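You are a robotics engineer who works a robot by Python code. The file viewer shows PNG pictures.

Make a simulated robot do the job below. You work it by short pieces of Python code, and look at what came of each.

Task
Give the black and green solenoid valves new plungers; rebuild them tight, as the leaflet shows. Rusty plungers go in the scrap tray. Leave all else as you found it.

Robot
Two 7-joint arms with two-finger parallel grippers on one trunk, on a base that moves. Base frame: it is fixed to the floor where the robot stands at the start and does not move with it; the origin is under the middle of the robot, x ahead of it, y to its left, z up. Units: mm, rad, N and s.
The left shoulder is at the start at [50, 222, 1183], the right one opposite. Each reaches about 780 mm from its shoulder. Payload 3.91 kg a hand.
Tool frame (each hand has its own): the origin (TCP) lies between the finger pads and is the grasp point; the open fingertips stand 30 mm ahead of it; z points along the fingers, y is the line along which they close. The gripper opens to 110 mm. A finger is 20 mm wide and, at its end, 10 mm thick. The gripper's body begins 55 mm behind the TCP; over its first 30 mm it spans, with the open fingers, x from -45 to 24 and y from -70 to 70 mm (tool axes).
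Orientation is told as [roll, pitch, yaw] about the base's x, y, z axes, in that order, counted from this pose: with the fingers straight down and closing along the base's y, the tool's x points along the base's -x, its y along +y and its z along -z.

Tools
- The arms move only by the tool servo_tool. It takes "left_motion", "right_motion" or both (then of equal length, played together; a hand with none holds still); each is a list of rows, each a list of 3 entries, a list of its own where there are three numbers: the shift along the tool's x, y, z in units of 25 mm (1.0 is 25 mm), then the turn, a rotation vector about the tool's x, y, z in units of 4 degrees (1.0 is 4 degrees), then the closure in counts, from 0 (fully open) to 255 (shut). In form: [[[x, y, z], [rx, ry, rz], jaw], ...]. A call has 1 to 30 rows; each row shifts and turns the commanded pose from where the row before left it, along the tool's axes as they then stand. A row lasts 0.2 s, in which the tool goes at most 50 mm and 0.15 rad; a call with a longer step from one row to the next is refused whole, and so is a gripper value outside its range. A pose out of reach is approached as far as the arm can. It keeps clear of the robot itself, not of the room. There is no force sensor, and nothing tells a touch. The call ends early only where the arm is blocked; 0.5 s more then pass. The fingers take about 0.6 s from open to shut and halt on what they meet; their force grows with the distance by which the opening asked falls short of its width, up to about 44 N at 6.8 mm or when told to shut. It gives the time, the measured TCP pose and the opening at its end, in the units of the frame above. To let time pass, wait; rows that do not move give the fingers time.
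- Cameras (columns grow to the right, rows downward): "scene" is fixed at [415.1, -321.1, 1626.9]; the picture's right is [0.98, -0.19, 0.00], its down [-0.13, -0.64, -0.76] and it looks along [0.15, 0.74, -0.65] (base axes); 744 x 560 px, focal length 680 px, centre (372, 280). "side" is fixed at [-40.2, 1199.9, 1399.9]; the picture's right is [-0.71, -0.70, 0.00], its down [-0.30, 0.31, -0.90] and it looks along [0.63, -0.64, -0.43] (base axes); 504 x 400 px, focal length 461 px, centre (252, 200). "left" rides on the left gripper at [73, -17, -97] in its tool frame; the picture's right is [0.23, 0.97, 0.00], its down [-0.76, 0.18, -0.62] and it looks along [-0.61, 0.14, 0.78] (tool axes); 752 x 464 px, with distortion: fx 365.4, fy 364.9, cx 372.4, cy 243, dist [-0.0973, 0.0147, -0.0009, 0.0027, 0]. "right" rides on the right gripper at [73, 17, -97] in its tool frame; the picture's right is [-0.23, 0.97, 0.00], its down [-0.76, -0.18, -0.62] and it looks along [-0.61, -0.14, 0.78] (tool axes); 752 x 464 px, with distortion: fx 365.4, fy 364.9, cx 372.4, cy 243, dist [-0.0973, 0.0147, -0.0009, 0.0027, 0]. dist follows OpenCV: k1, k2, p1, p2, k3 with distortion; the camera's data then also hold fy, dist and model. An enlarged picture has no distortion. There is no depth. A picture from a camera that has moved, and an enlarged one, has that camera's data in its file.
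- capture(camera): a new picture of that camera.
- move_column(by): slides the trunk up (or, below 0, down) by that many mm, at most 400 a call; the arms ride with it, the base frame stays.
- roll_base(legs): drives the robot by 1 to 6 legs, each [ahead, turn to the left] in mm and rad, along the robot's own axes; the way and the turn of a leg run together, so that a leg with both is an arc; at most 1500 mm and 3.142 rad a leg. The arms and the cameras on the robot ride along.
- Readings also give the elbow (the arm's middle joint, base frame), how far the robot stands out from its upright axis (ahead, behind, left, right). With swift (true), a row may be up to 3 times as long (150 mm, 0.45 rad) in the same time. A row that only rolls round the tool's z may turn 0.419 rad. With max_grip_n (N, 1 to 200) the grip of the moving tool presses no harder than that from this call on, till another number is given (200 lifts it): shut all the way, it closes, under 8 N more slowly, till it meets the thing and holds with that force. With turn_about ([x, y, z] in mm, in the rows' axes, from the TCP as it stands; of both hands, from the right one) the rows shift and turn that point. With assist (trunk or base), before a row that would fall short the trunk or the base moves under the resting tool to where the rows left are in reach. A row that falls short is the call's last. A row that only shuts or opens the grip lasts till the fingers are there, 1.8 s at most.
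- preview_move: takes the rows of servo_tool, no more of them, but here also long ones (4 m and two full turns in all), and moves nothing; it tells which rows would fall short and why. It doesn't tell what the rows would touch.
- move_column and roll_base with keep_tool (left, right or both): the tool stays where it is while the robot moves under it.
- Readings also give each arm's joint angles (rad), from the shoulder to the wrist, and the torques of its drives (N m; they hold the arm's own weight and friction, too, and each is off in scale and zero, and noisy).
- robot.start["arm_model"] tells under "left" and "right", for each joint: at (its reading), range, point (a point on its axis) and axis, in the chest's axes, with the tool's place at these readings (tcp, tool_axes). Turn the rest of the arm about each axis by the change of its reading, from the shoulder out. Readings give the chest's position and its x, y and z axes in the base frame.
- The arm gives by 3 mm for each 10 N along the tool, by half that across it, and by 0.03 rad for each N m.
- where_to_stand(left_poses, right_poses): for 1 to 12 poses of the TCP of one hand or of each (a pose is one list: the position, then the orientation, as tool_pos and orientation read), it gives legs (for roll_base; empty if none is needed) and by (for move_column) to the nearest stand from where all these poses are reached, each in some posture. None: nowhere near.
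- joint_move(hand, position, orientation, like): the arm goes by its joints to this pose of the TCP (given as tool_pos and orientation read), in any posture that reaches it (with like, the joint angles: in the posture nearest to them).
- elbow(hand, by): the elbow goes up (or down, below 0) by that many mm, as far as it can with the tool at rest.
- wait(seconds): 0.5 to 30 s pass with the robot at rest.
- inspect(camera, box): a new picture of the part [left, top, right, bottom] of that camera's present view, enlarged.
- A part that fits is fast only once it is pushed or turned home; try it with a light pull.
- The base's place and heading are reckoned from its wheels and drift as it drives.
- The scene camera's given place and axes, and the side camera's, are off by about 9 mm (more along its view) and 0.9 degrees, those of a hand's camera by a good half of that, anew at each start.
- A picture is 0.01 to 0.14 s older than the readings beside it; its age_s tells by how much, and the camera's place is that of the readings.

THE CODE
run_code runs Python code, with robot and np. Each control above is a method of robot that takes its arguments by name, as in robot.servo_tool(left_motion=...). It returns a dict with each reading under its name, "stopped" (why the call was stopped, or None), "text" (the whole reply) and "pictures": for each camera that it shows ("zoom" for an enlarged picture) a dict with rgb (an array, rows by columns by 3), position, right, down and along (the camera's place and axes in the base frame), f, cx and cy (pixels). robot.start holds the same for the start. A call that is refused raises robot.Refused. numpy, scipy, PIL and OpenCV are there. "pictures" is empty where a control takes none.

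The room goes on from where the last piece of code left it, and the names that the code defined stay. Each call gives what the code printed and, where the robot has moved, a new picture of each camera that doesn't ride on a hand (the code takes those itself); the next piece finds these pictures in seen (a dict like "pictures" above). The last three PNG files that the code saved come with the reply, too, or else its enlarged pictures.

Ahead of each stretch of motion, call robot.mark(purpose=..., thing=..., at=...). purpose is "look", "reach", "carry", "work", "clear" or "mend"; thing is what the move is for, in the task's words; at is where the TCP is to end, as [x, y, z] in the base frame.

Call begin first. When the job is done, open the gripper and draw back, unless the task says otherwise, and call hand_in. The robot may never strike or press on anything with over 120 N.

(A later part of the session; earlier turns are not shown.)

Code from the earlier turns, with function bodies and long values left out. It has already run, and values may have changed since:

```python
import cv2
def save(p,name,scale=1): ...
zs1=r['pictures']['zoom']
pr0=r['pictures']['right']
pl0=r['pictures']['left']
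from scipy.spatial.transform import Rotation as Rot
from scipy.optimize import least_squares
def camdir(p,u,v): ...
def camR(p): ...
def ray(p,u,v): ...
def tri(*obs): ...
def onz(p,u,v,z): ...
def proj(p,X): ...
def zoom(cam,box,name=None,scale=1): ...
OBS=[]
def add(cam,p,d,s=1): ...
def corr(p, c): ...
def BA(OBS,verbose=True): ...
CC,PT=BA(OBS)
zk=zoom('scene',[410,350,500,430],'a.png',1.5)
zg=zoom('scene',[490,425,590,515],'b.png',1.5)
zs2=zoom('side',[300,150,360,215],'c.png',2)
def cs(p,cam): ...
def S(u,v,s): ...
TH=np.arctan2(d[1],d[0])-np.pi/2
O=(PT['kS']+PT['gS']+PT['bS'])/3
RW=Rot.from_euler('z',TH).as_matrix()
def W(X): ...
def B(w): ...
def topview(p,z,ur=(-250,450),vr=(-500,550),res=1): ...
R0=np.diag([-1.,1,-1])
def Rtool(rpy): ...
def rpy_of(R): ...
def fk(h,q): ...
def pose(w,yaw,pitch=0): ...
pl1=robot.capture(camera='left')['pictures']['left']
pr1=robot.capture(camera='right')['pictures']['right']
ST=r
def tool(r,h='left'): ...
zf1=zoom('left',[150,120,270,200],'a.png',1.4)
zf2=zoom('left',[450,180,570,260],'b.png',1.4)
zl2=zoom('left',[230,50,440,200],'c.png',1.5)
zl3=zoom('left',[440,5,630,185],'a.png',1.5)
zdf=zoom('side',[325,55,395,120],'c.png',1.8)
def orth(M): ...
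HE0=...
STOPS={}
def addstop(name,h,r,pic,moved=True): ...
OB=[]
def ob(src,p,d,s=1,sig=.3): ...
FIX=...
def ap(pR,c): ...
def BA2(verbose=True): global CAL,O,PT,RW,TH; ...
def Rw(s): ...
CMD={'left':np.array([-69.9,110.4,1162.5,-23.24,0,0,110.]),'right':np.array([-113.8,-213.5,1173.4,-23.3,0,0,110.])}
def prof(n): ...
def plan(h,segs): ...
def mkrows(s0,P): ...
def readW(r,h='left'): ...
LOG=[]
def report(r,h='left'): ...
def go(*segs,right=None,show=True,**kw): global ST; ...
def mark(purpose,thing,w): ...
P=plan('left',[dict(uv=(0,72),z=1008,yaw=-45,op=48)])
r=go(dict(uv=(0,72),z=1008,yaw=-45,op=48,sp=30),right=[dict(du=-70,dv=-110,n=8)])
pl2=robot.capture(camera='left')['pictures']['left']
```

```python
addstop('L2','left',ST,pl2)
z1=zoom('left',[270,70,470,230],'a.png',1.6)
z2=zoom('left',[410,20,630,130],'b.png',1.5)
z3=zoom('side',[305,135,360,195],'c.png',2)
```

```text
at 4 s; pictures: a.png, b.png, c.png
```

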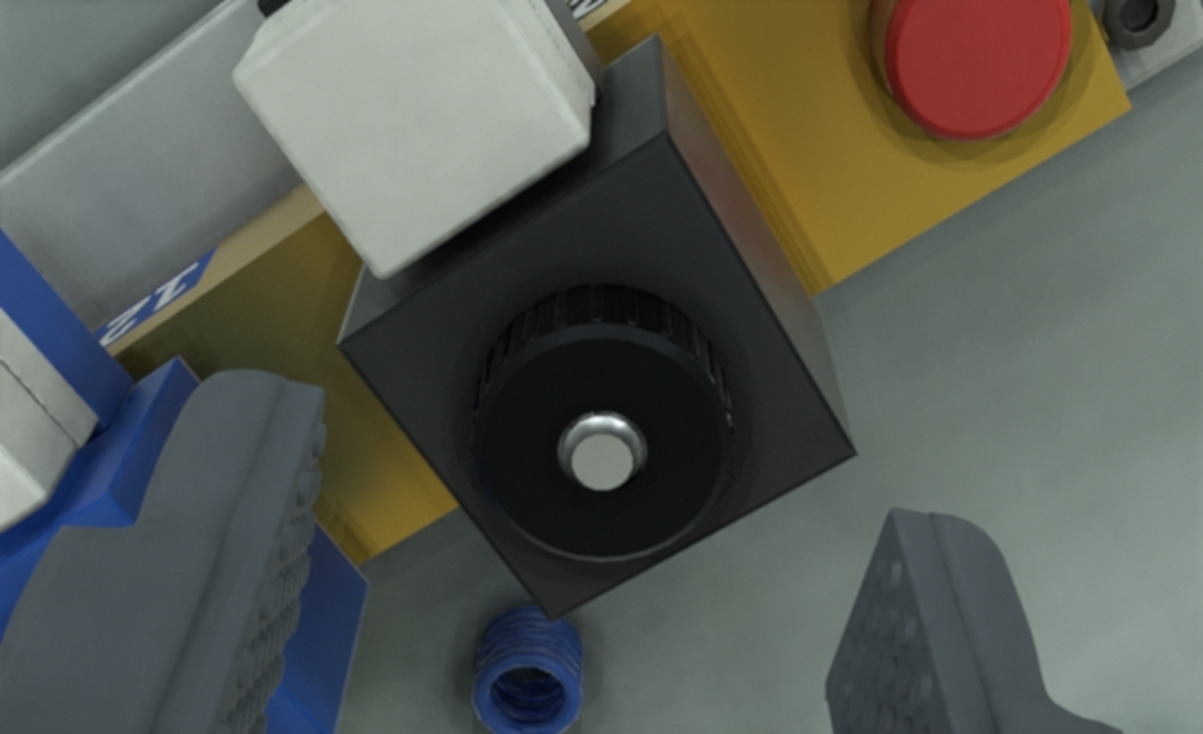

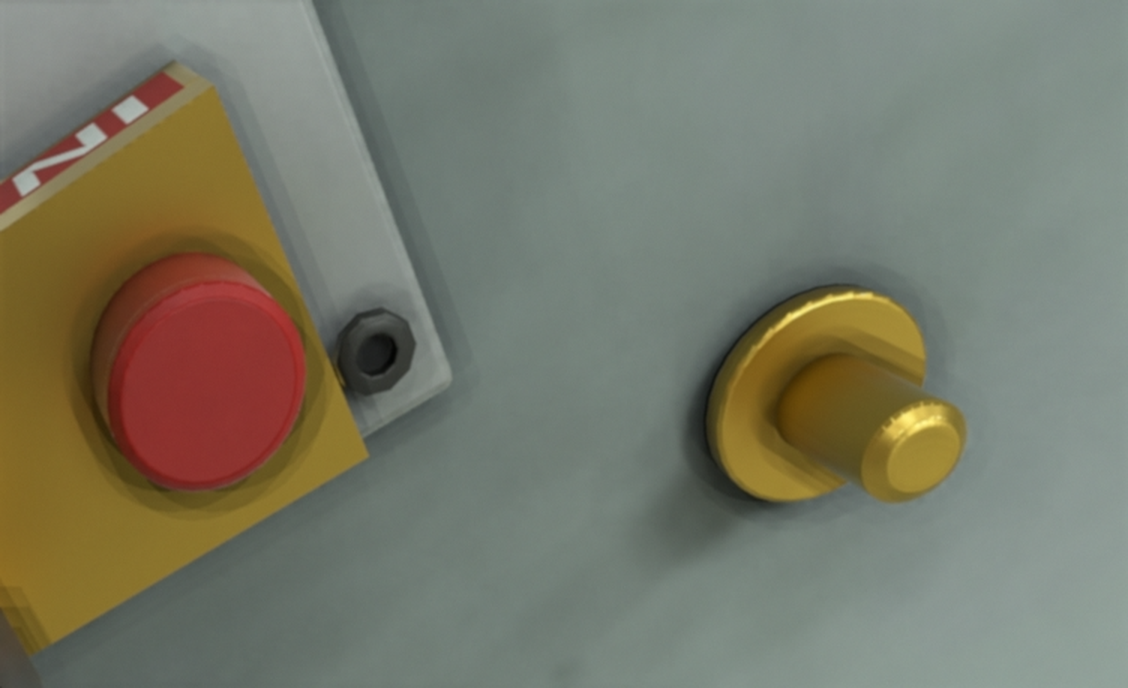

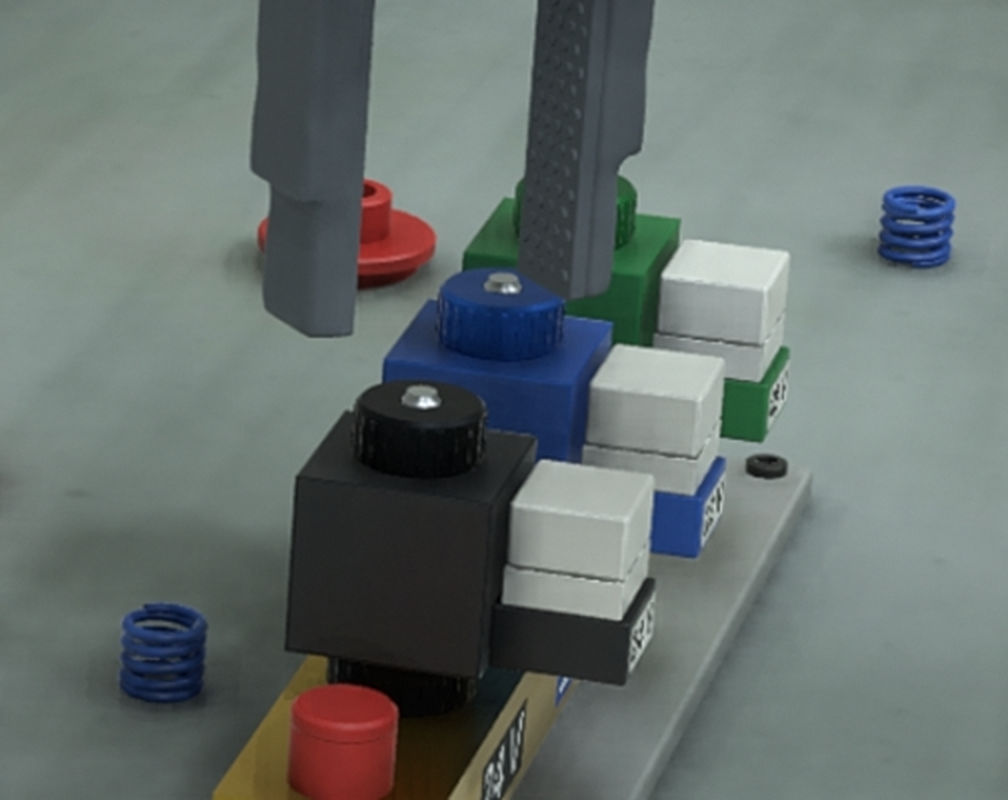

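```python
ob('L2',z1,dict(kS=(602,462),cFI=(667,131),cFO=(339,345),cBI=(857,455),cBO=(553,619),bBI=(1131,108)),1.6,.1)
ob('L2',z1,{('F','L2',1,-1):(326,388),('F','L2',1,1):(891,507),('F','L2',-1,1):(824,694)},1.6,.15)
ob('L2',z2,dict(red=(207,391),s2=(378,352),brass=(923,459),bBI=(369,456),bFI=(214,85)),1.5,.15)
ob('L1',zl2,dict(cFO=(497,437),cBO=(545,606),bBI=(902,457)),1.5,.2)
ob('scene',zk,dict(cBI=(673,92),cFO=(631,423),cFI=(427,226),cBO=(880,288),bFI=(189,286),bBI=(447,147)),1.5,.15)
ob('side',z3,dict(kS=(422,389),bS=(503,277),cBI=(297,477),cFO=(537,435),s3=(767,461)),2,.3)
ob('side',z3,{('F','L2',1,-1):(566,300),('F','L2',1,1):(353,334)},2,.4)
ob('side',zs2,dict(bFI=(469,578),bBI=(268,548)),2,.4)
BA2()
def camof(src,pic):
    o,Rc=CAL['cams'][src]; q={k:v for k,v in pic.items() if k!='rgb'}; q['position']=RW.T@(o-O); q['right'],q['down'],q['along']=(RW.T@Rc).T; return q
def intool(pic,h='left'):
    o,Rc=CAL['HE'][h]; q={k:v for k,v in pic.items() if k!='rgb'}; q['position']=o; q['right'],q['down'],q['along']=Rc.T; return q
def ps(c,X,s): return (proj(c,X)+.5)*s-.5
def hz(c,u,v,s,axis):
    # height and miss of a pixel's ray on a vertical axis
    o,d=ray(c,*S(u,v,s)); t=((np.array(axis)-o[:2])@d[:2])/(d[:2]@d[:2]); P=o+t*d; return P[2],np.cross(np.r_[d[:2]/np.linalg.norm(d[:2]),0],np.r_[P[:2]-axis,0])[2]
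c=camof('scene',zk)
print('nut sides',hz(c,552,200,1.5,(0,72)),hz(c,768,215,1.5,(0,72)))
c=camof('side',z3)
print('nut sides',hz(c,353,420,2,(0,72)),hz(c,487,425,2,(0,72)), 'collar',hz(c,328,680,2,(0,72)),hz(c,477,690,2,(0,72)))
print('nut top',hz(c,421,404,2,(0,72)),'coil bot',hz(c,286,649,2,(20,92)),hz(c,484,677,2,(-20,92)))
c=camof('side',zs2)
print('plate corner bottom/top',hz(c,206,711,2,(28,152)),hz(c,206,687,2,(28,152)))
```

```text
cost 68.9929768454771 330 TH 23.181021247777295 O [666.53 182.14   0.  ] drift [1.01 1.08 0.07] fg [ 9.83  0.78 29.95]
[[-1.73  2.39  7.51  0.11 -0.63  0.12]
 [-1.9   1.82 -2.86  0.47 -0.49 -0.1 ]
 [ 2.69  1.42  1.58  0.03 -0.26  0.14]
 [ 1.8  -2.03  2.7   0.   -0.1   0.05]]
bBI [ 22.08 135.74 894.48]
bFI [-21.93 135.62 894.5 ]
bS [ -0.1   -0.02 959.62]
brass [ 58.6  191.7  892.04]
cBI [ 19.88  91.84 945.8 ]
cBO [ 20.07  52.25 945.23]
cFI [-19.89  91.93 945.4 ]
cFO [-19.92  52.42 946.12]
gS [  0.14 -71.92 959.31]
hole [-50.11 264.93 876.13]
kS [ -0.04  71.94 959.68]
n1 [-50.11 218.52 911.05]
n2 [-50.25 310.27 910.8 ]
r1 [-64.62 197.59 877.13]
r2 [-34.8  197.65 876.97]
r3 [-64.73 331.46 876.7 ]
r4 [-34.58 331.3  876.84]
red [ -0.08 122.04 911.53]
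s1 [-35.91 143.75 871.06]
s2 [ 20.07 143.95 871.25]
s3 [ -35.92 -144.14  870.78]
s4 [  19.9  -144.37  871.38]
yel [  -0.31 -122.12  912.44]
L0 [-296.15  207.77 1162.46] [ -0.04  -0.05 -23.04]
R0 [-340.44 -116.22 1175.24] [  0.11   0.05 -23.19]
L1 [ -69.8   110.36 1162.25] [  0.01   0.18 -23.24]
R1 [-113.55 -213.44 1173.47] [  0.08   0.17 -23.34]
L2 [  -1.59   71.92 1008.89] [  0.1    0.16 -45.15]
(np.float64(4.3944839757974865), 'L2', ('F', 'L2', -1, 1), array([ 0.03, -0.66]))
(np.float64(2.369806274224558), 'side', 'kS', array([ 0.38, -1.12]))
(np.float64(2.2107367496318298), 'R1', 'yel', array([0.85, 0.71]))
(np.float64(2.1694185202154195), 'side', 's3', array([ 0.15, -1.07]))
(np.float64(2.0651597576970024), 'scene', 'gS', array([ 0.31, -0.54]))
nut sides (np.float64(953.6878758791134), np.float64(13.08058521510215)) (np.float64(956.2846971161634), np.float64(-13.418448277271136))
nut sides (np.float64(952.7729915944383), np.float64(13.184971692042103)) (np.float64(953.3800366837422), np.float64(-13.420542347485043)) collar (np.float64(895.6461521745152), np.float64(14.763168397730619)) (np.float64(895.5816208232728), np.float64(-15.46927068582257))
nut top (np.float64(956.9841374629192), np.float64(-0.07848630418675757)) coil bot (np.float64(908.352599816842), np.float64(-0.4105752681707048)) (np.float64(908.6491589719308), np.float64(-1.0319080508490819))
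plate corner bottom/top (np.float64(861.8136299334877), np.float64(1.0506431848450382)) (np.float64(867.5199893173416), np.float64(1.3213531161550724))
at 4 s; pictures: none, as the robot has not moved
```

```python
CMD['left'][:4]=[-1.6,71.9,1008.9,-45.15]
go(dict(uv=(0,72),z=977.6,op=38,n=4))
z0=zoom('left',[280,130,460,290],'a.png',1.3)
go(dict(op=0,n=1))
z1=zoom('left',[280,130,460,290],'b.png',1.3)
z3=zoom('side',[305,135,360,195],'c.png',2)
c=intool(z1)
print('stud expected',ps(c,(0,0,977.6-959.7),1.3))
```

```text
left cmd [  0.    72.   977.6  -45.15   0.     0.    38.  ] | err [ 0.22  0.67 -2.1 ] rot [ 0.24 -0.    0.03] open 38.3 stopped None
   q [-0.9   2.29  0.67  2.02 -1.31  1.08 -2.62] tq [10.5   2.9   4.72 -1.2  -0.02  0.08  0.07] chest [245.2, -1.1, 1183.4]
left cmd [  0.    72.   977.6  -45.15   0.     0.     0.  ] | err [-0.49 -0.22 -1.7 ] rot [0.16 0.24 0.09] open 24.0 stopped None
   q [-0.9   2.29  0.67  2.02 -1.31  1.08 -2.62] tq [10.08  3.39  4.33 -2.26 -0.52  0.35  0.07] chest [245.1, -1.4, 1183.4]
stud expected [477.8  280.05]
at 6 s; pictures: scene, side, a.png, b.png, c.png
```

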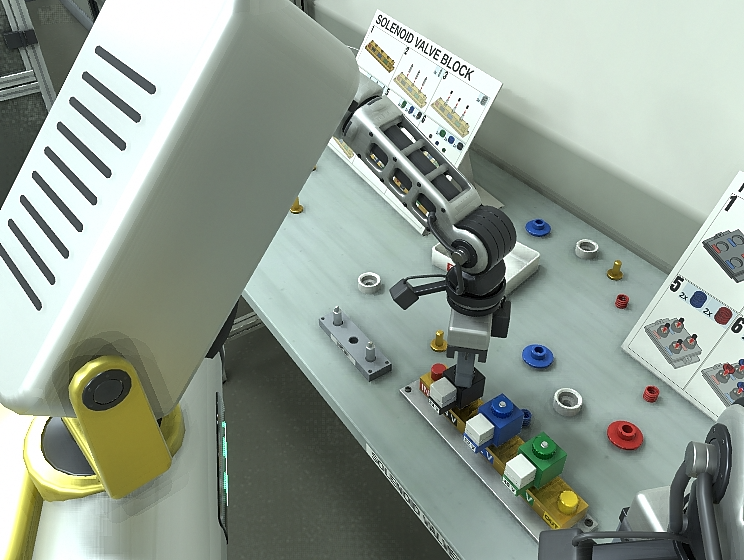

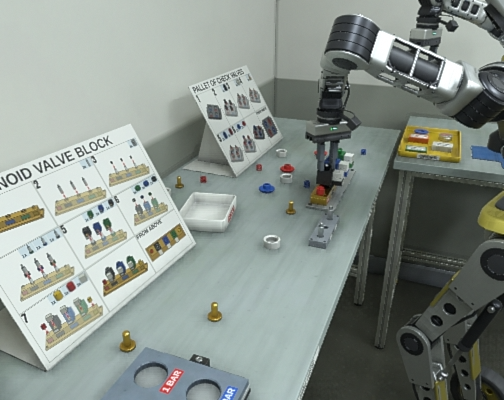

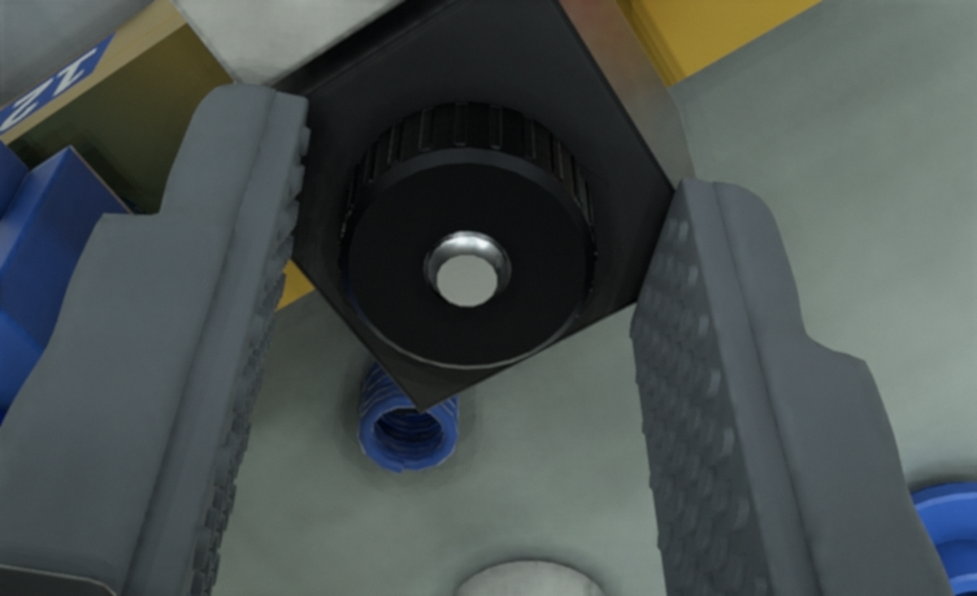

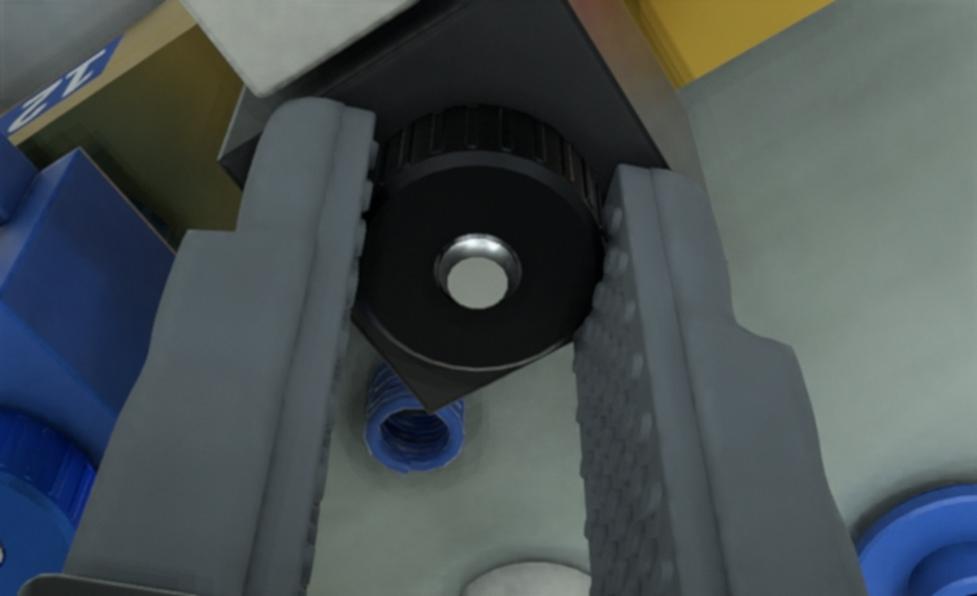

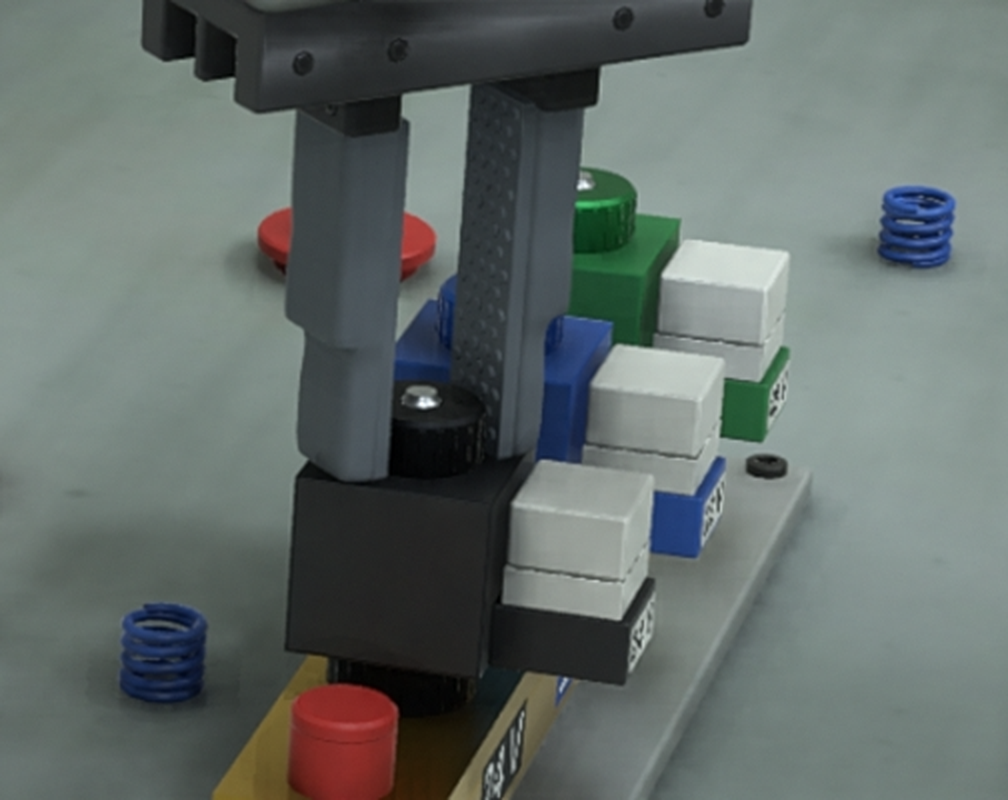

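```python
CMD['left'][:2]+=[.5,.5]
mark('work','nut of the black solenoid valve',(0,72,979))
go(dict(uv=(0,72),yaw=45,dz=.4))
z1=zoom('left',[280,130,460,290],'a.png',1.3)
z2=zoom('scene',[425,340,505,420],'b.png',1.3)
z3=zoom('side',[305,135,360,195],'c.png',2)
```

```text
left cmd [  0.  72. 978.  45.   0.   0.   0.] | err [-0.61  0.26 -1.8 ] rot [-0.24  0.16  0.3 ] open 24.0 stopped None
   q [-0.8   2.38  0.51  2.03 -1.22  0.95 -1.08] tq [10.97  3.55  3.96 -1.49  0.3   0.47  0.1 ] chest [245.5, -2.5, 1183.4]
at 9 s; pictures: scene, side, a.png, b.png, c.png
```

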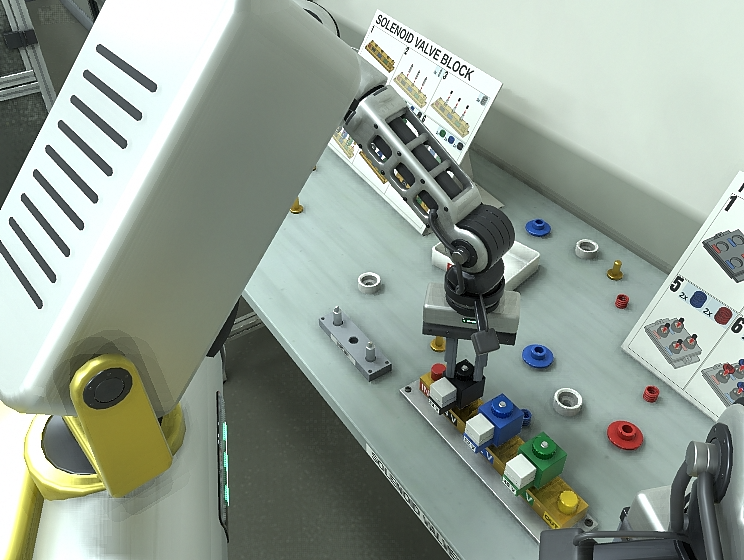

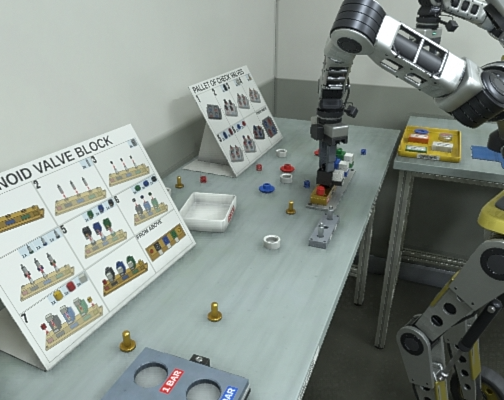

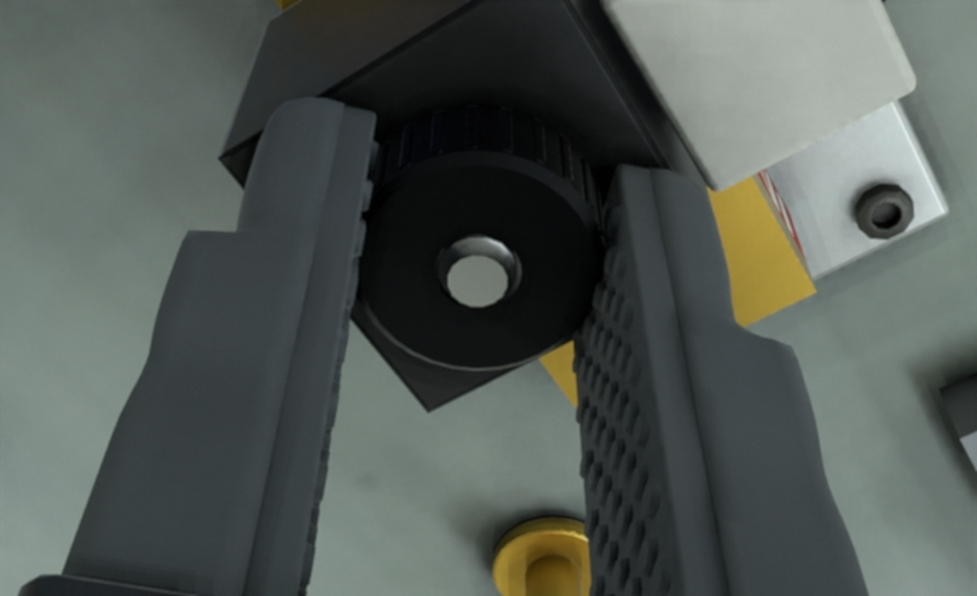

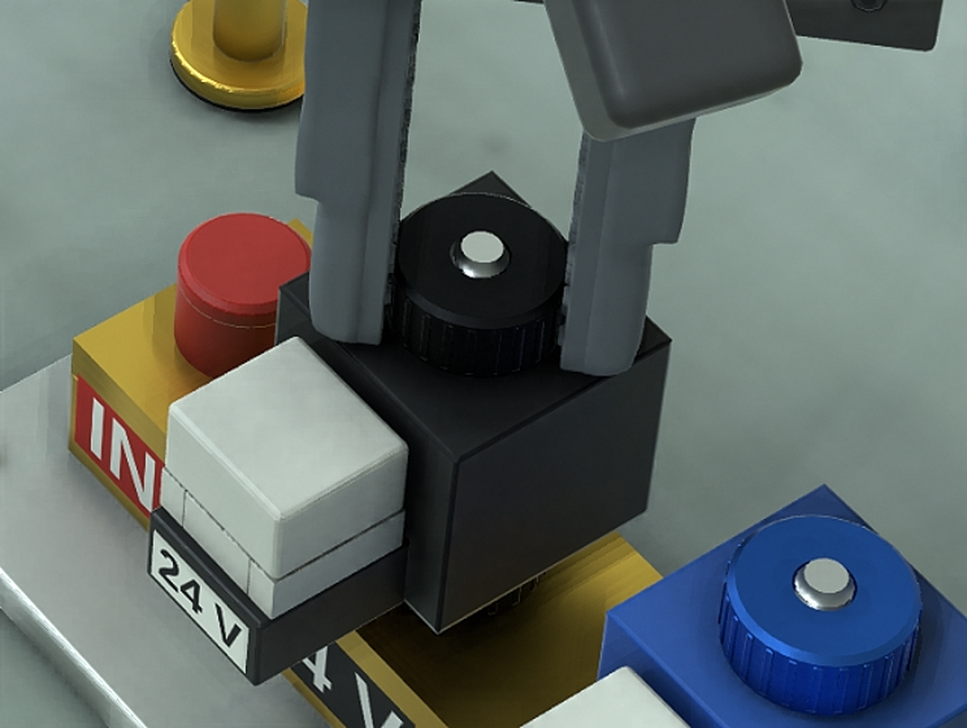

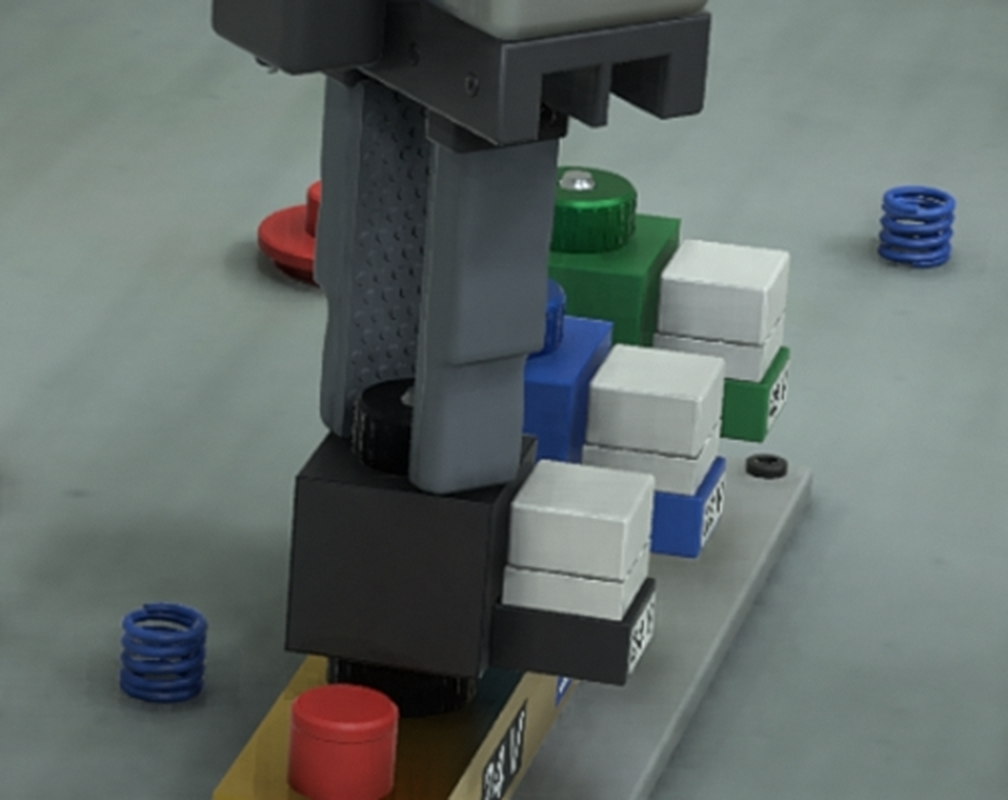

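```python
try:
    go(dict(yaw=270,dz=2.0,w=20))
except robot.Refused as e:
    print('refused',e)
    go(dict(yaw=270,dz=2.0))
print([l for l in ST['text'].split('\n') if 'allow' in l])
z1=zoom('left',[280,130,460,290],'a.png',1.3)
z2=zoom('scene',[425,340,505,420],'b.png',1.3)
z3=zoom('side',[305,135,360,195],'c.png',2)
```

```text
left cmd [  0.  72. 980. 270.   0.   0.   0.] | err [-0.27  0.55 -3.8 ] rot [0.06 0.   0.42] open 24.0 stopped None
   q [-0.77  2.42  0.47  2.03 -1.18  0.92  2.83] tq [12.04  3.66  4.3  -1.79  0.21  0.48  0.08] chest [244.8, -0.2, 1181.6]
["left joints allow a turn about the tool's z of: [5.934, -0.175]"]
at 12 s; pictures: scene, side, a.png, b.png, c.png
```

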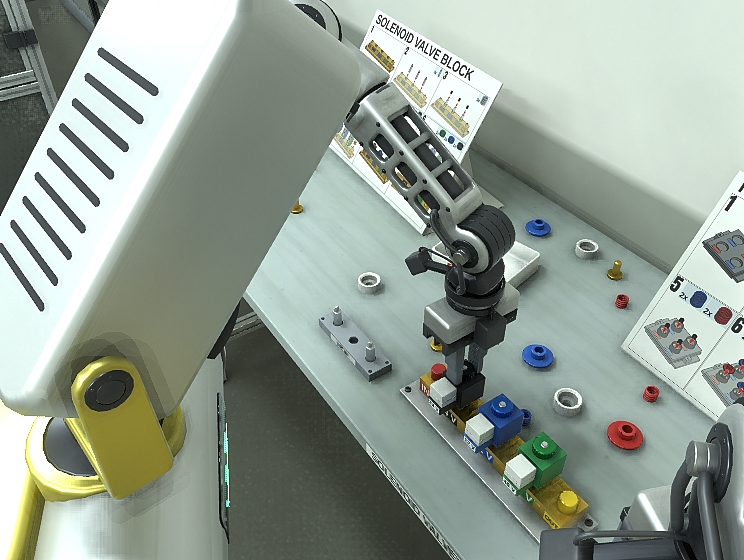

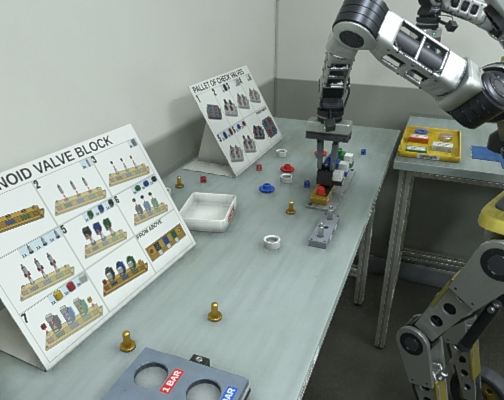

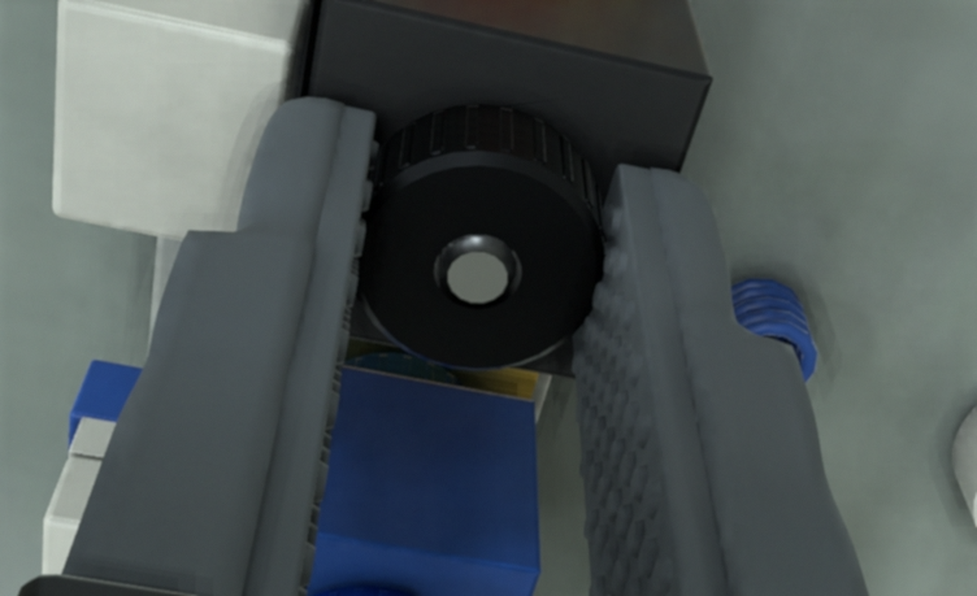

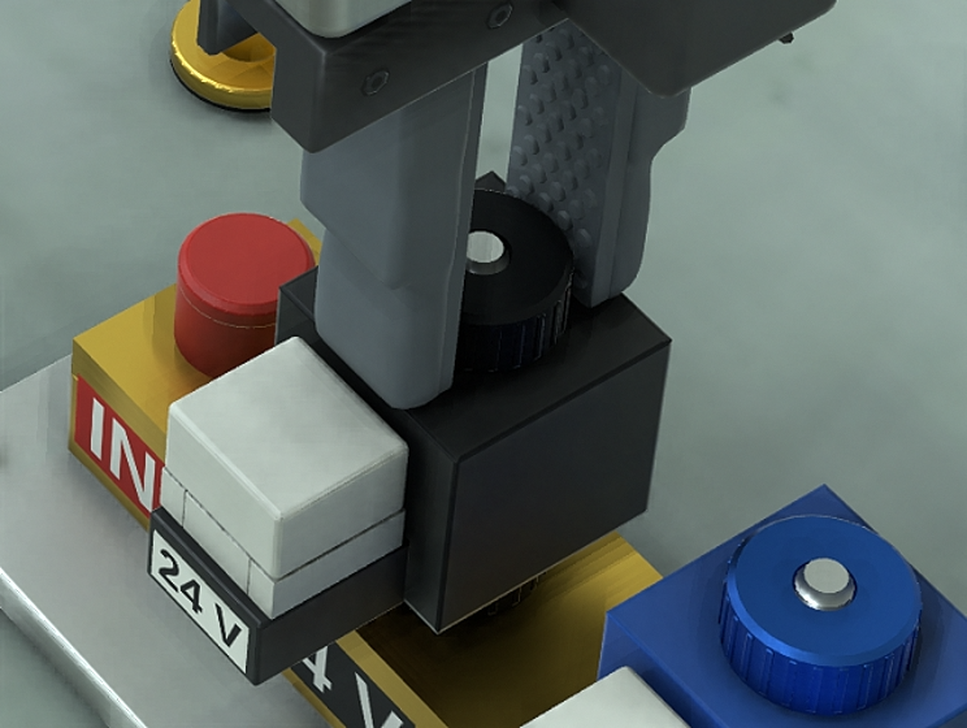

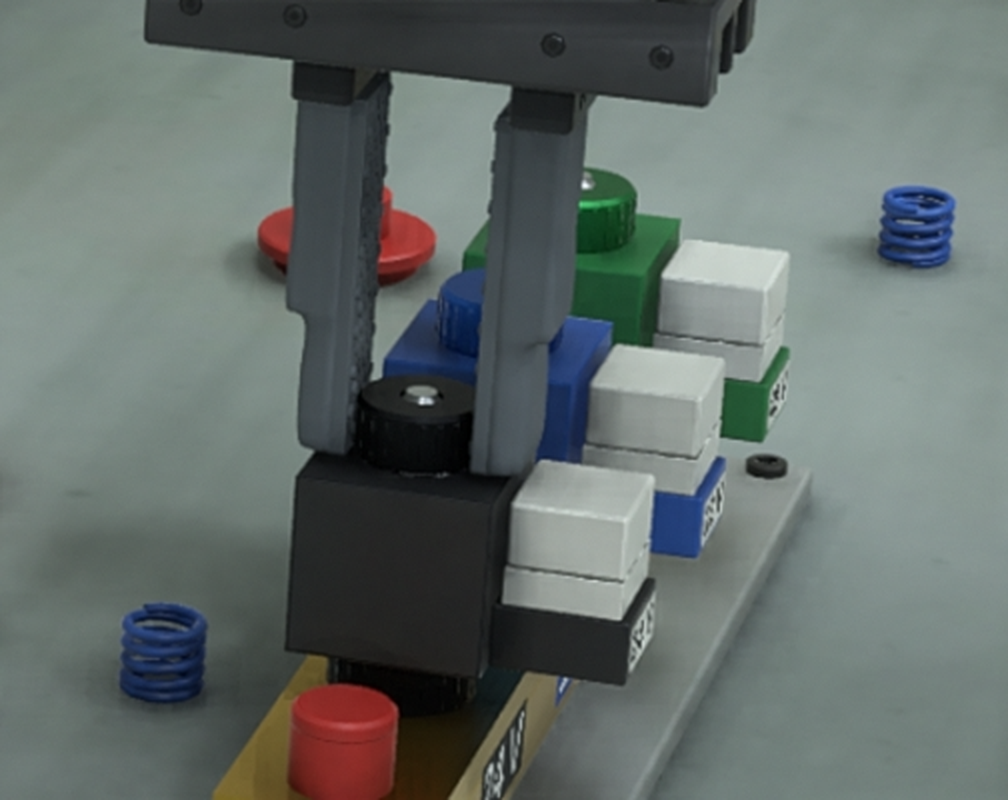

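```python
def blob(z,s=1,near=None,thr=None):
    # centre of the stud's flat top in a hand zoom
    g=z['rgb'].astype(float).mean(2); x0,y0=[int(a) for a in near]; v=np.median(g[y0-3:y0+4,x0-3:x0+4])
    m=(np.abs(cv2.GaussianBlur(g,(0,0),1)-v)<.14*v).astype('u1'); m=cv2.morphologyEx(m,cv2.MORPH_OPEN,cv2.getStructuringElement(cv2.MORPH_ELLIPSE,(15,15)))
    n,lab,st,ce=cv2.connectedComponentsWithStats(m); l=lab[y0,x0]; return ce[l],st[l,4]
def sheet(ims,name,crop=None,scale=1,cols=3):
    A=[i['rgb'] if crop is None else i['rgb'][crop[1]:crop[3],crop[0]:crop[2]] for i in ims]
    h=max(a.shape[0] for a in A); w=max(a.shape[1] for a in A); rows=(len(A)+cols-1)//cols
    M=np.zeros((h*rows,w*min(cols,len(A)),3),'u1')
    for i,a in enumerate(A): M[(i//cols)*h:(i//cols)*h+a.shape[0],(i%cols)*w:(i%cols)*w+a.shape[1]]=a
    save({'rgb':M},name,scale)
HB=[280,130,460,290]
print(blob(z1,near=(367,213)))
go(dict(op=36,z=978.9,n=2),dict(yaw=-55,w=23),dict(op=0,n=1))
ims=[zoom('left',HB)]; print(blob(ims[-1],near=(367,213)))
go(dict(yaw=55,dz=2.4,w=22)); ims.append(zoom('left',HB)); print(blob(ims[-1],near=(367,210)))
sheet(ims,'a.png',crop=(220,50,520,330),scale=1.5)
z3=zoom('side',[305,135,360,195],'c.png',2)
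```

```text
(array([367.04, 212.96]), np.int32(1279))
left cmd [  0.   72.  978.9 -55.    0.    0.    0. ] | err [-0.91 -0.7  -1.3 ] rot [-0.1   0.14  0.14] open 24.3 stopped None
   q [-0.96  2.24  0.76  2.03 -1.36  1.14 -2.77] tq [10.22  2.76  4.91 -1.43 -0.01  0.08  0.01] chest [244.1, -0.2, 1183.7]
(array([366.67, 209.55]), np.int32(1252))
left cmd [  0.   72.  981.3  55.    0.    0.    0. ] | err [-0.8  -0.96 -3.2 ] rot [0.16 0.03 0.32] open 24.3 stopped None
   q [-0.86  2.32  0.62  2.03 -1.28  1.04 -0.87] tq [12.59  2.72  5.52 -2.14 -0.25  0.03  0.06] chest [244.3, -0.0, 1184.1]
(array([366.79, 207.75]), np.int32(1243))
at 19 s; pictures: scene, side, a.png, c.png
```

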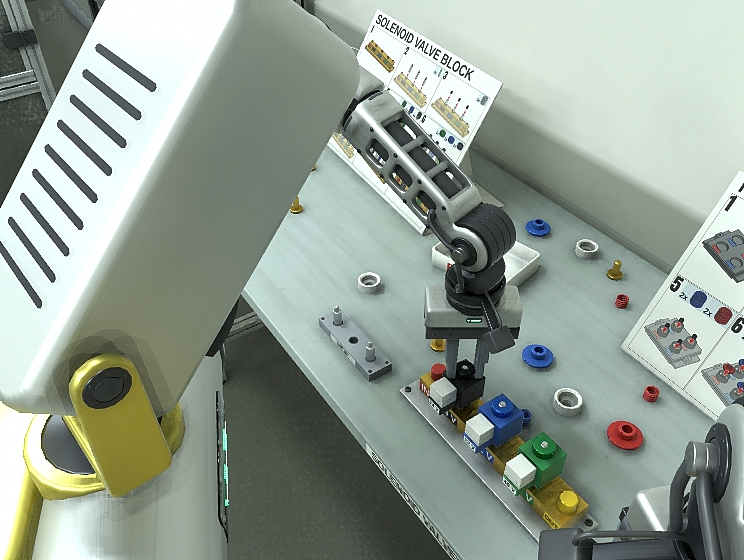

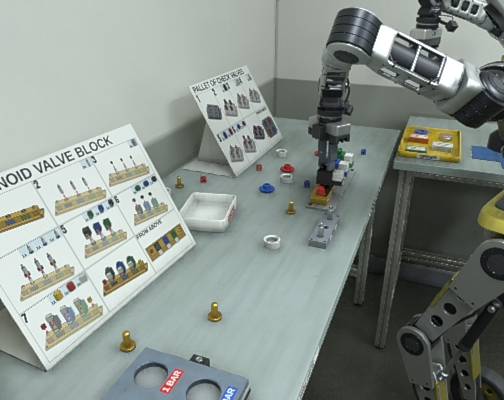

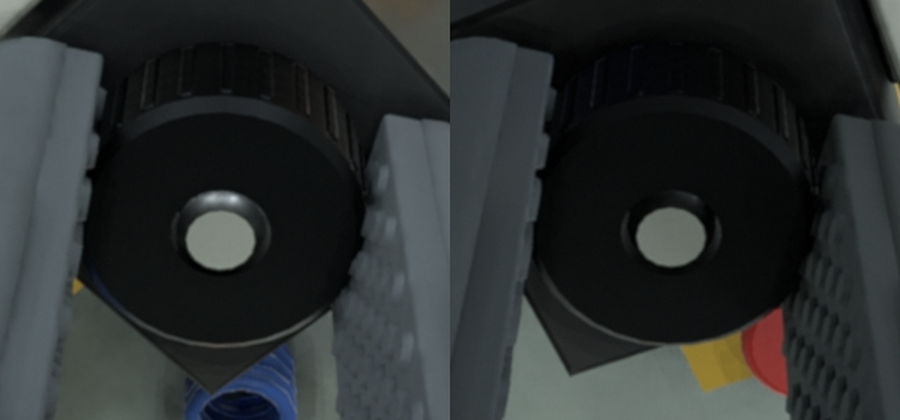

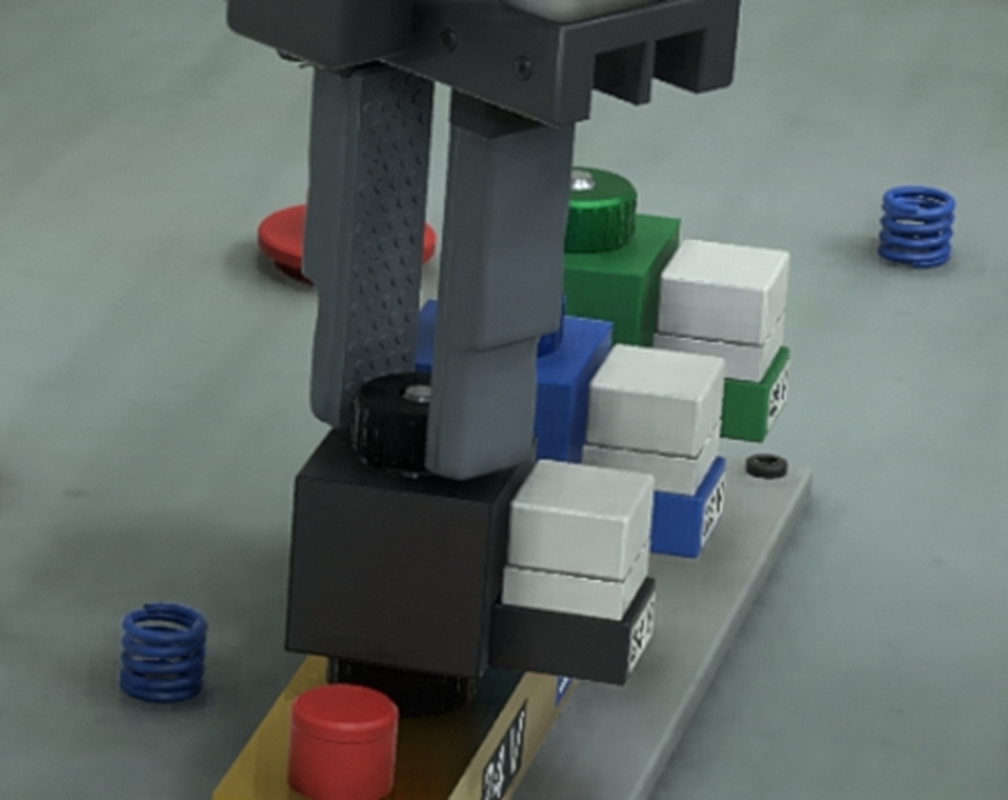

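```python
last=207.75; ims=[]
for y in (165,272):
    go(dict(yaw=y,dz=.4,w=22)); ims.append(zoom('left',HB)); b=blob(ims[-1],near=(367,205)); print(y,b)
    if last-b[0][1]>5: break
    last=b[0][1]
sheet(ims,'a.png',crop=(220,50,520,330),scale=1.5)
```

```text
left cmd [  0.   72.  981.7 165.    0.    0.    0. ] | err [ 0.21 -0.63 -2.8 ] rot [ 0.06 -0.01  0.23] open 24.3 stopped None
   q [-0.79  2.38  0.52  2.03 -1.22  0.97  1.01] tq [12.09  3.02  4.73 -1.74  0.09  0.34  0.09] chest [245.7, -0.2, 1183.1]
165 (array([366.82, 205.72]), np.int32(1247))
left cmd [  0.   72.  982.1 272.    0.    0.    0. ] | err [ 0.21 -0.63 -2.8 ] rot [0.   0.   0.25] open 24.3 stopped None
   q [-0.77  2.42  0.47  2.03 -1.18  0.93  2.86] tq [11.62  3.63  4.53 -2.54 -0.02 -0.1   0.08] chest [245.3, -0.2, 1183.2]
272 (array([367.02, 204.14]), np.int32(1250))
at 23 s; pictures: scene, side, a.png
```

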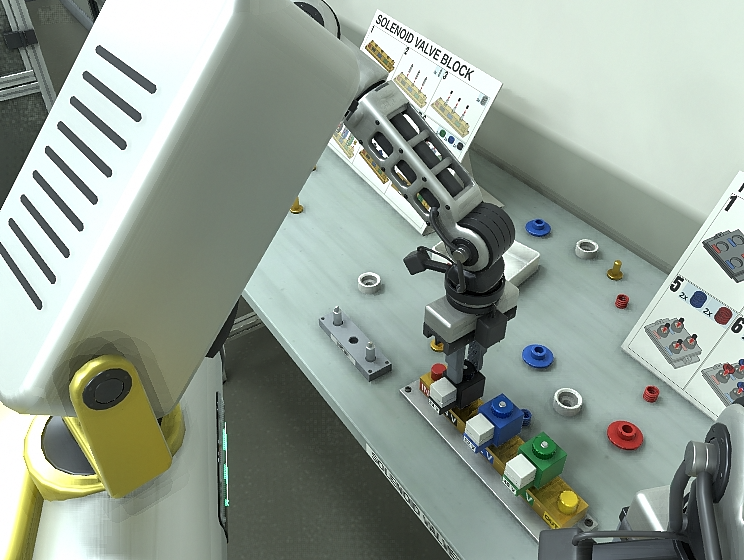

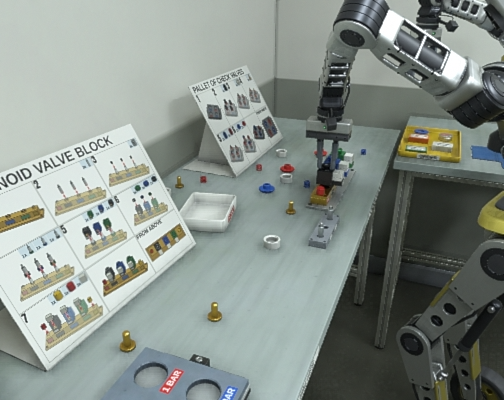

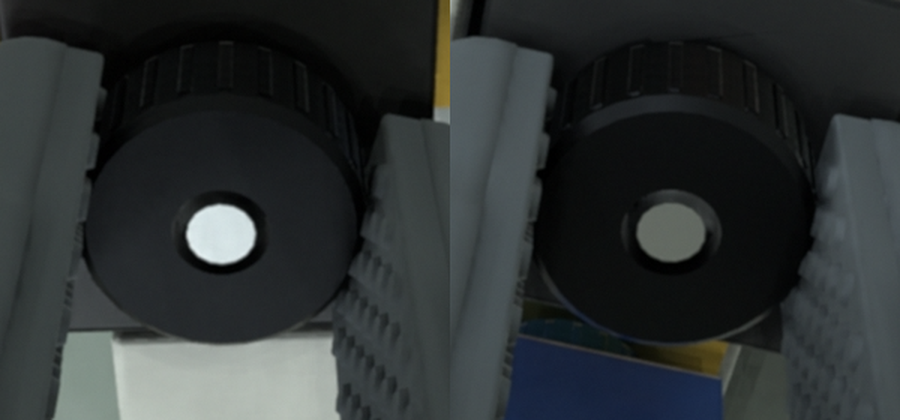

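```python
go(dict(op=36,z=979.9,n=2),dict(yaw=-55,w=23),dict(op=0,n=1))
ims=[zoom('left',HB)]; b=blob(ims[-1],near=(367,205)); print(b); last=b[0][1]
for y,dz in ((55,2.4),(165,.4),(272,.4)):
    go(dict(yaw=y,dz=dz,w=22)); ims.append(zoom('left',HB)); b=blob(ims[-1],near=(367,200)); print(y,b)
    if last-b[0][1]>5: break
    last=b[0][1]
sheet(ims,'a.png',crop=(220,50,520,330),scale=1.5,cols=2)
z3=zoom('side',[305,135,360,195],'c.png',2)
```

```text
left cmd [  0.   72.  979.9 -55.    0.    0.    0. ] | err [ 0.15 -0.5  -1.5 ] rot [-0.11  0.06  0.14] open 24.4 stopped None
   q [-0.95  2.24  0.74  2.03 -1.35  1.14 -2.77] tq [10.11  3.27  4.83 -1.42 -0.03  0.04  0.05] chest [245.2, -0.3, 1183.3]
(array([366.76, 208.47]), np.int32(1246))
left cmd [  0.   72.  982.3  55.    0.    0.    0. ] | err [-0.02 -0.64 -3.5 ] rot [-0.27 -0.09  0.32] open 24.4 stopped None
   q [-0.82  2.35  0.56  2.03 -1.25  1.   -0.89] tq [10.75  3.75  5.01 -1.63  0.27  0.7   0.01] chest [244.2, -1.2, 1183.7]
55 (array([366.12, 207.02]), np.int32(1215))
left cmd [  0.   72.  982.7 165.    0.    0.    0. ] | err [ 0.34 -0.58 -3.4 ] rot [-0.06  0.01  0.4 ] open 24.4 stopped None
   q [-0.79  2.38  0.52  2.03 -1.22  0.96  1.01] tq [11.64  3.55  4.47 -1.75  0.33  0.64  0.07] chest [244.2, -1.2, 1184.2]
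165 (array([366.71, 205.11]), np.int32(1222))
left cmd [  0.   72.  983.1 272.    0.    0.    0. ] | err [ 0.59  0.51 -3.2 ] rot [-0.    0.06  0.31] open 24.4 stopped None
   q [-0.76  2.43  0.46  2.03 -1.17  0.92  2.85] tq [12.36  3.64  4.7  -2.92  0.    0.09  0.08] chest [243.9, -1.1, 1183.8]
272 (array([366.64, 204.39]), np.int32(839))
at 33 s; pictures: scene, side, a.png, c.png
```

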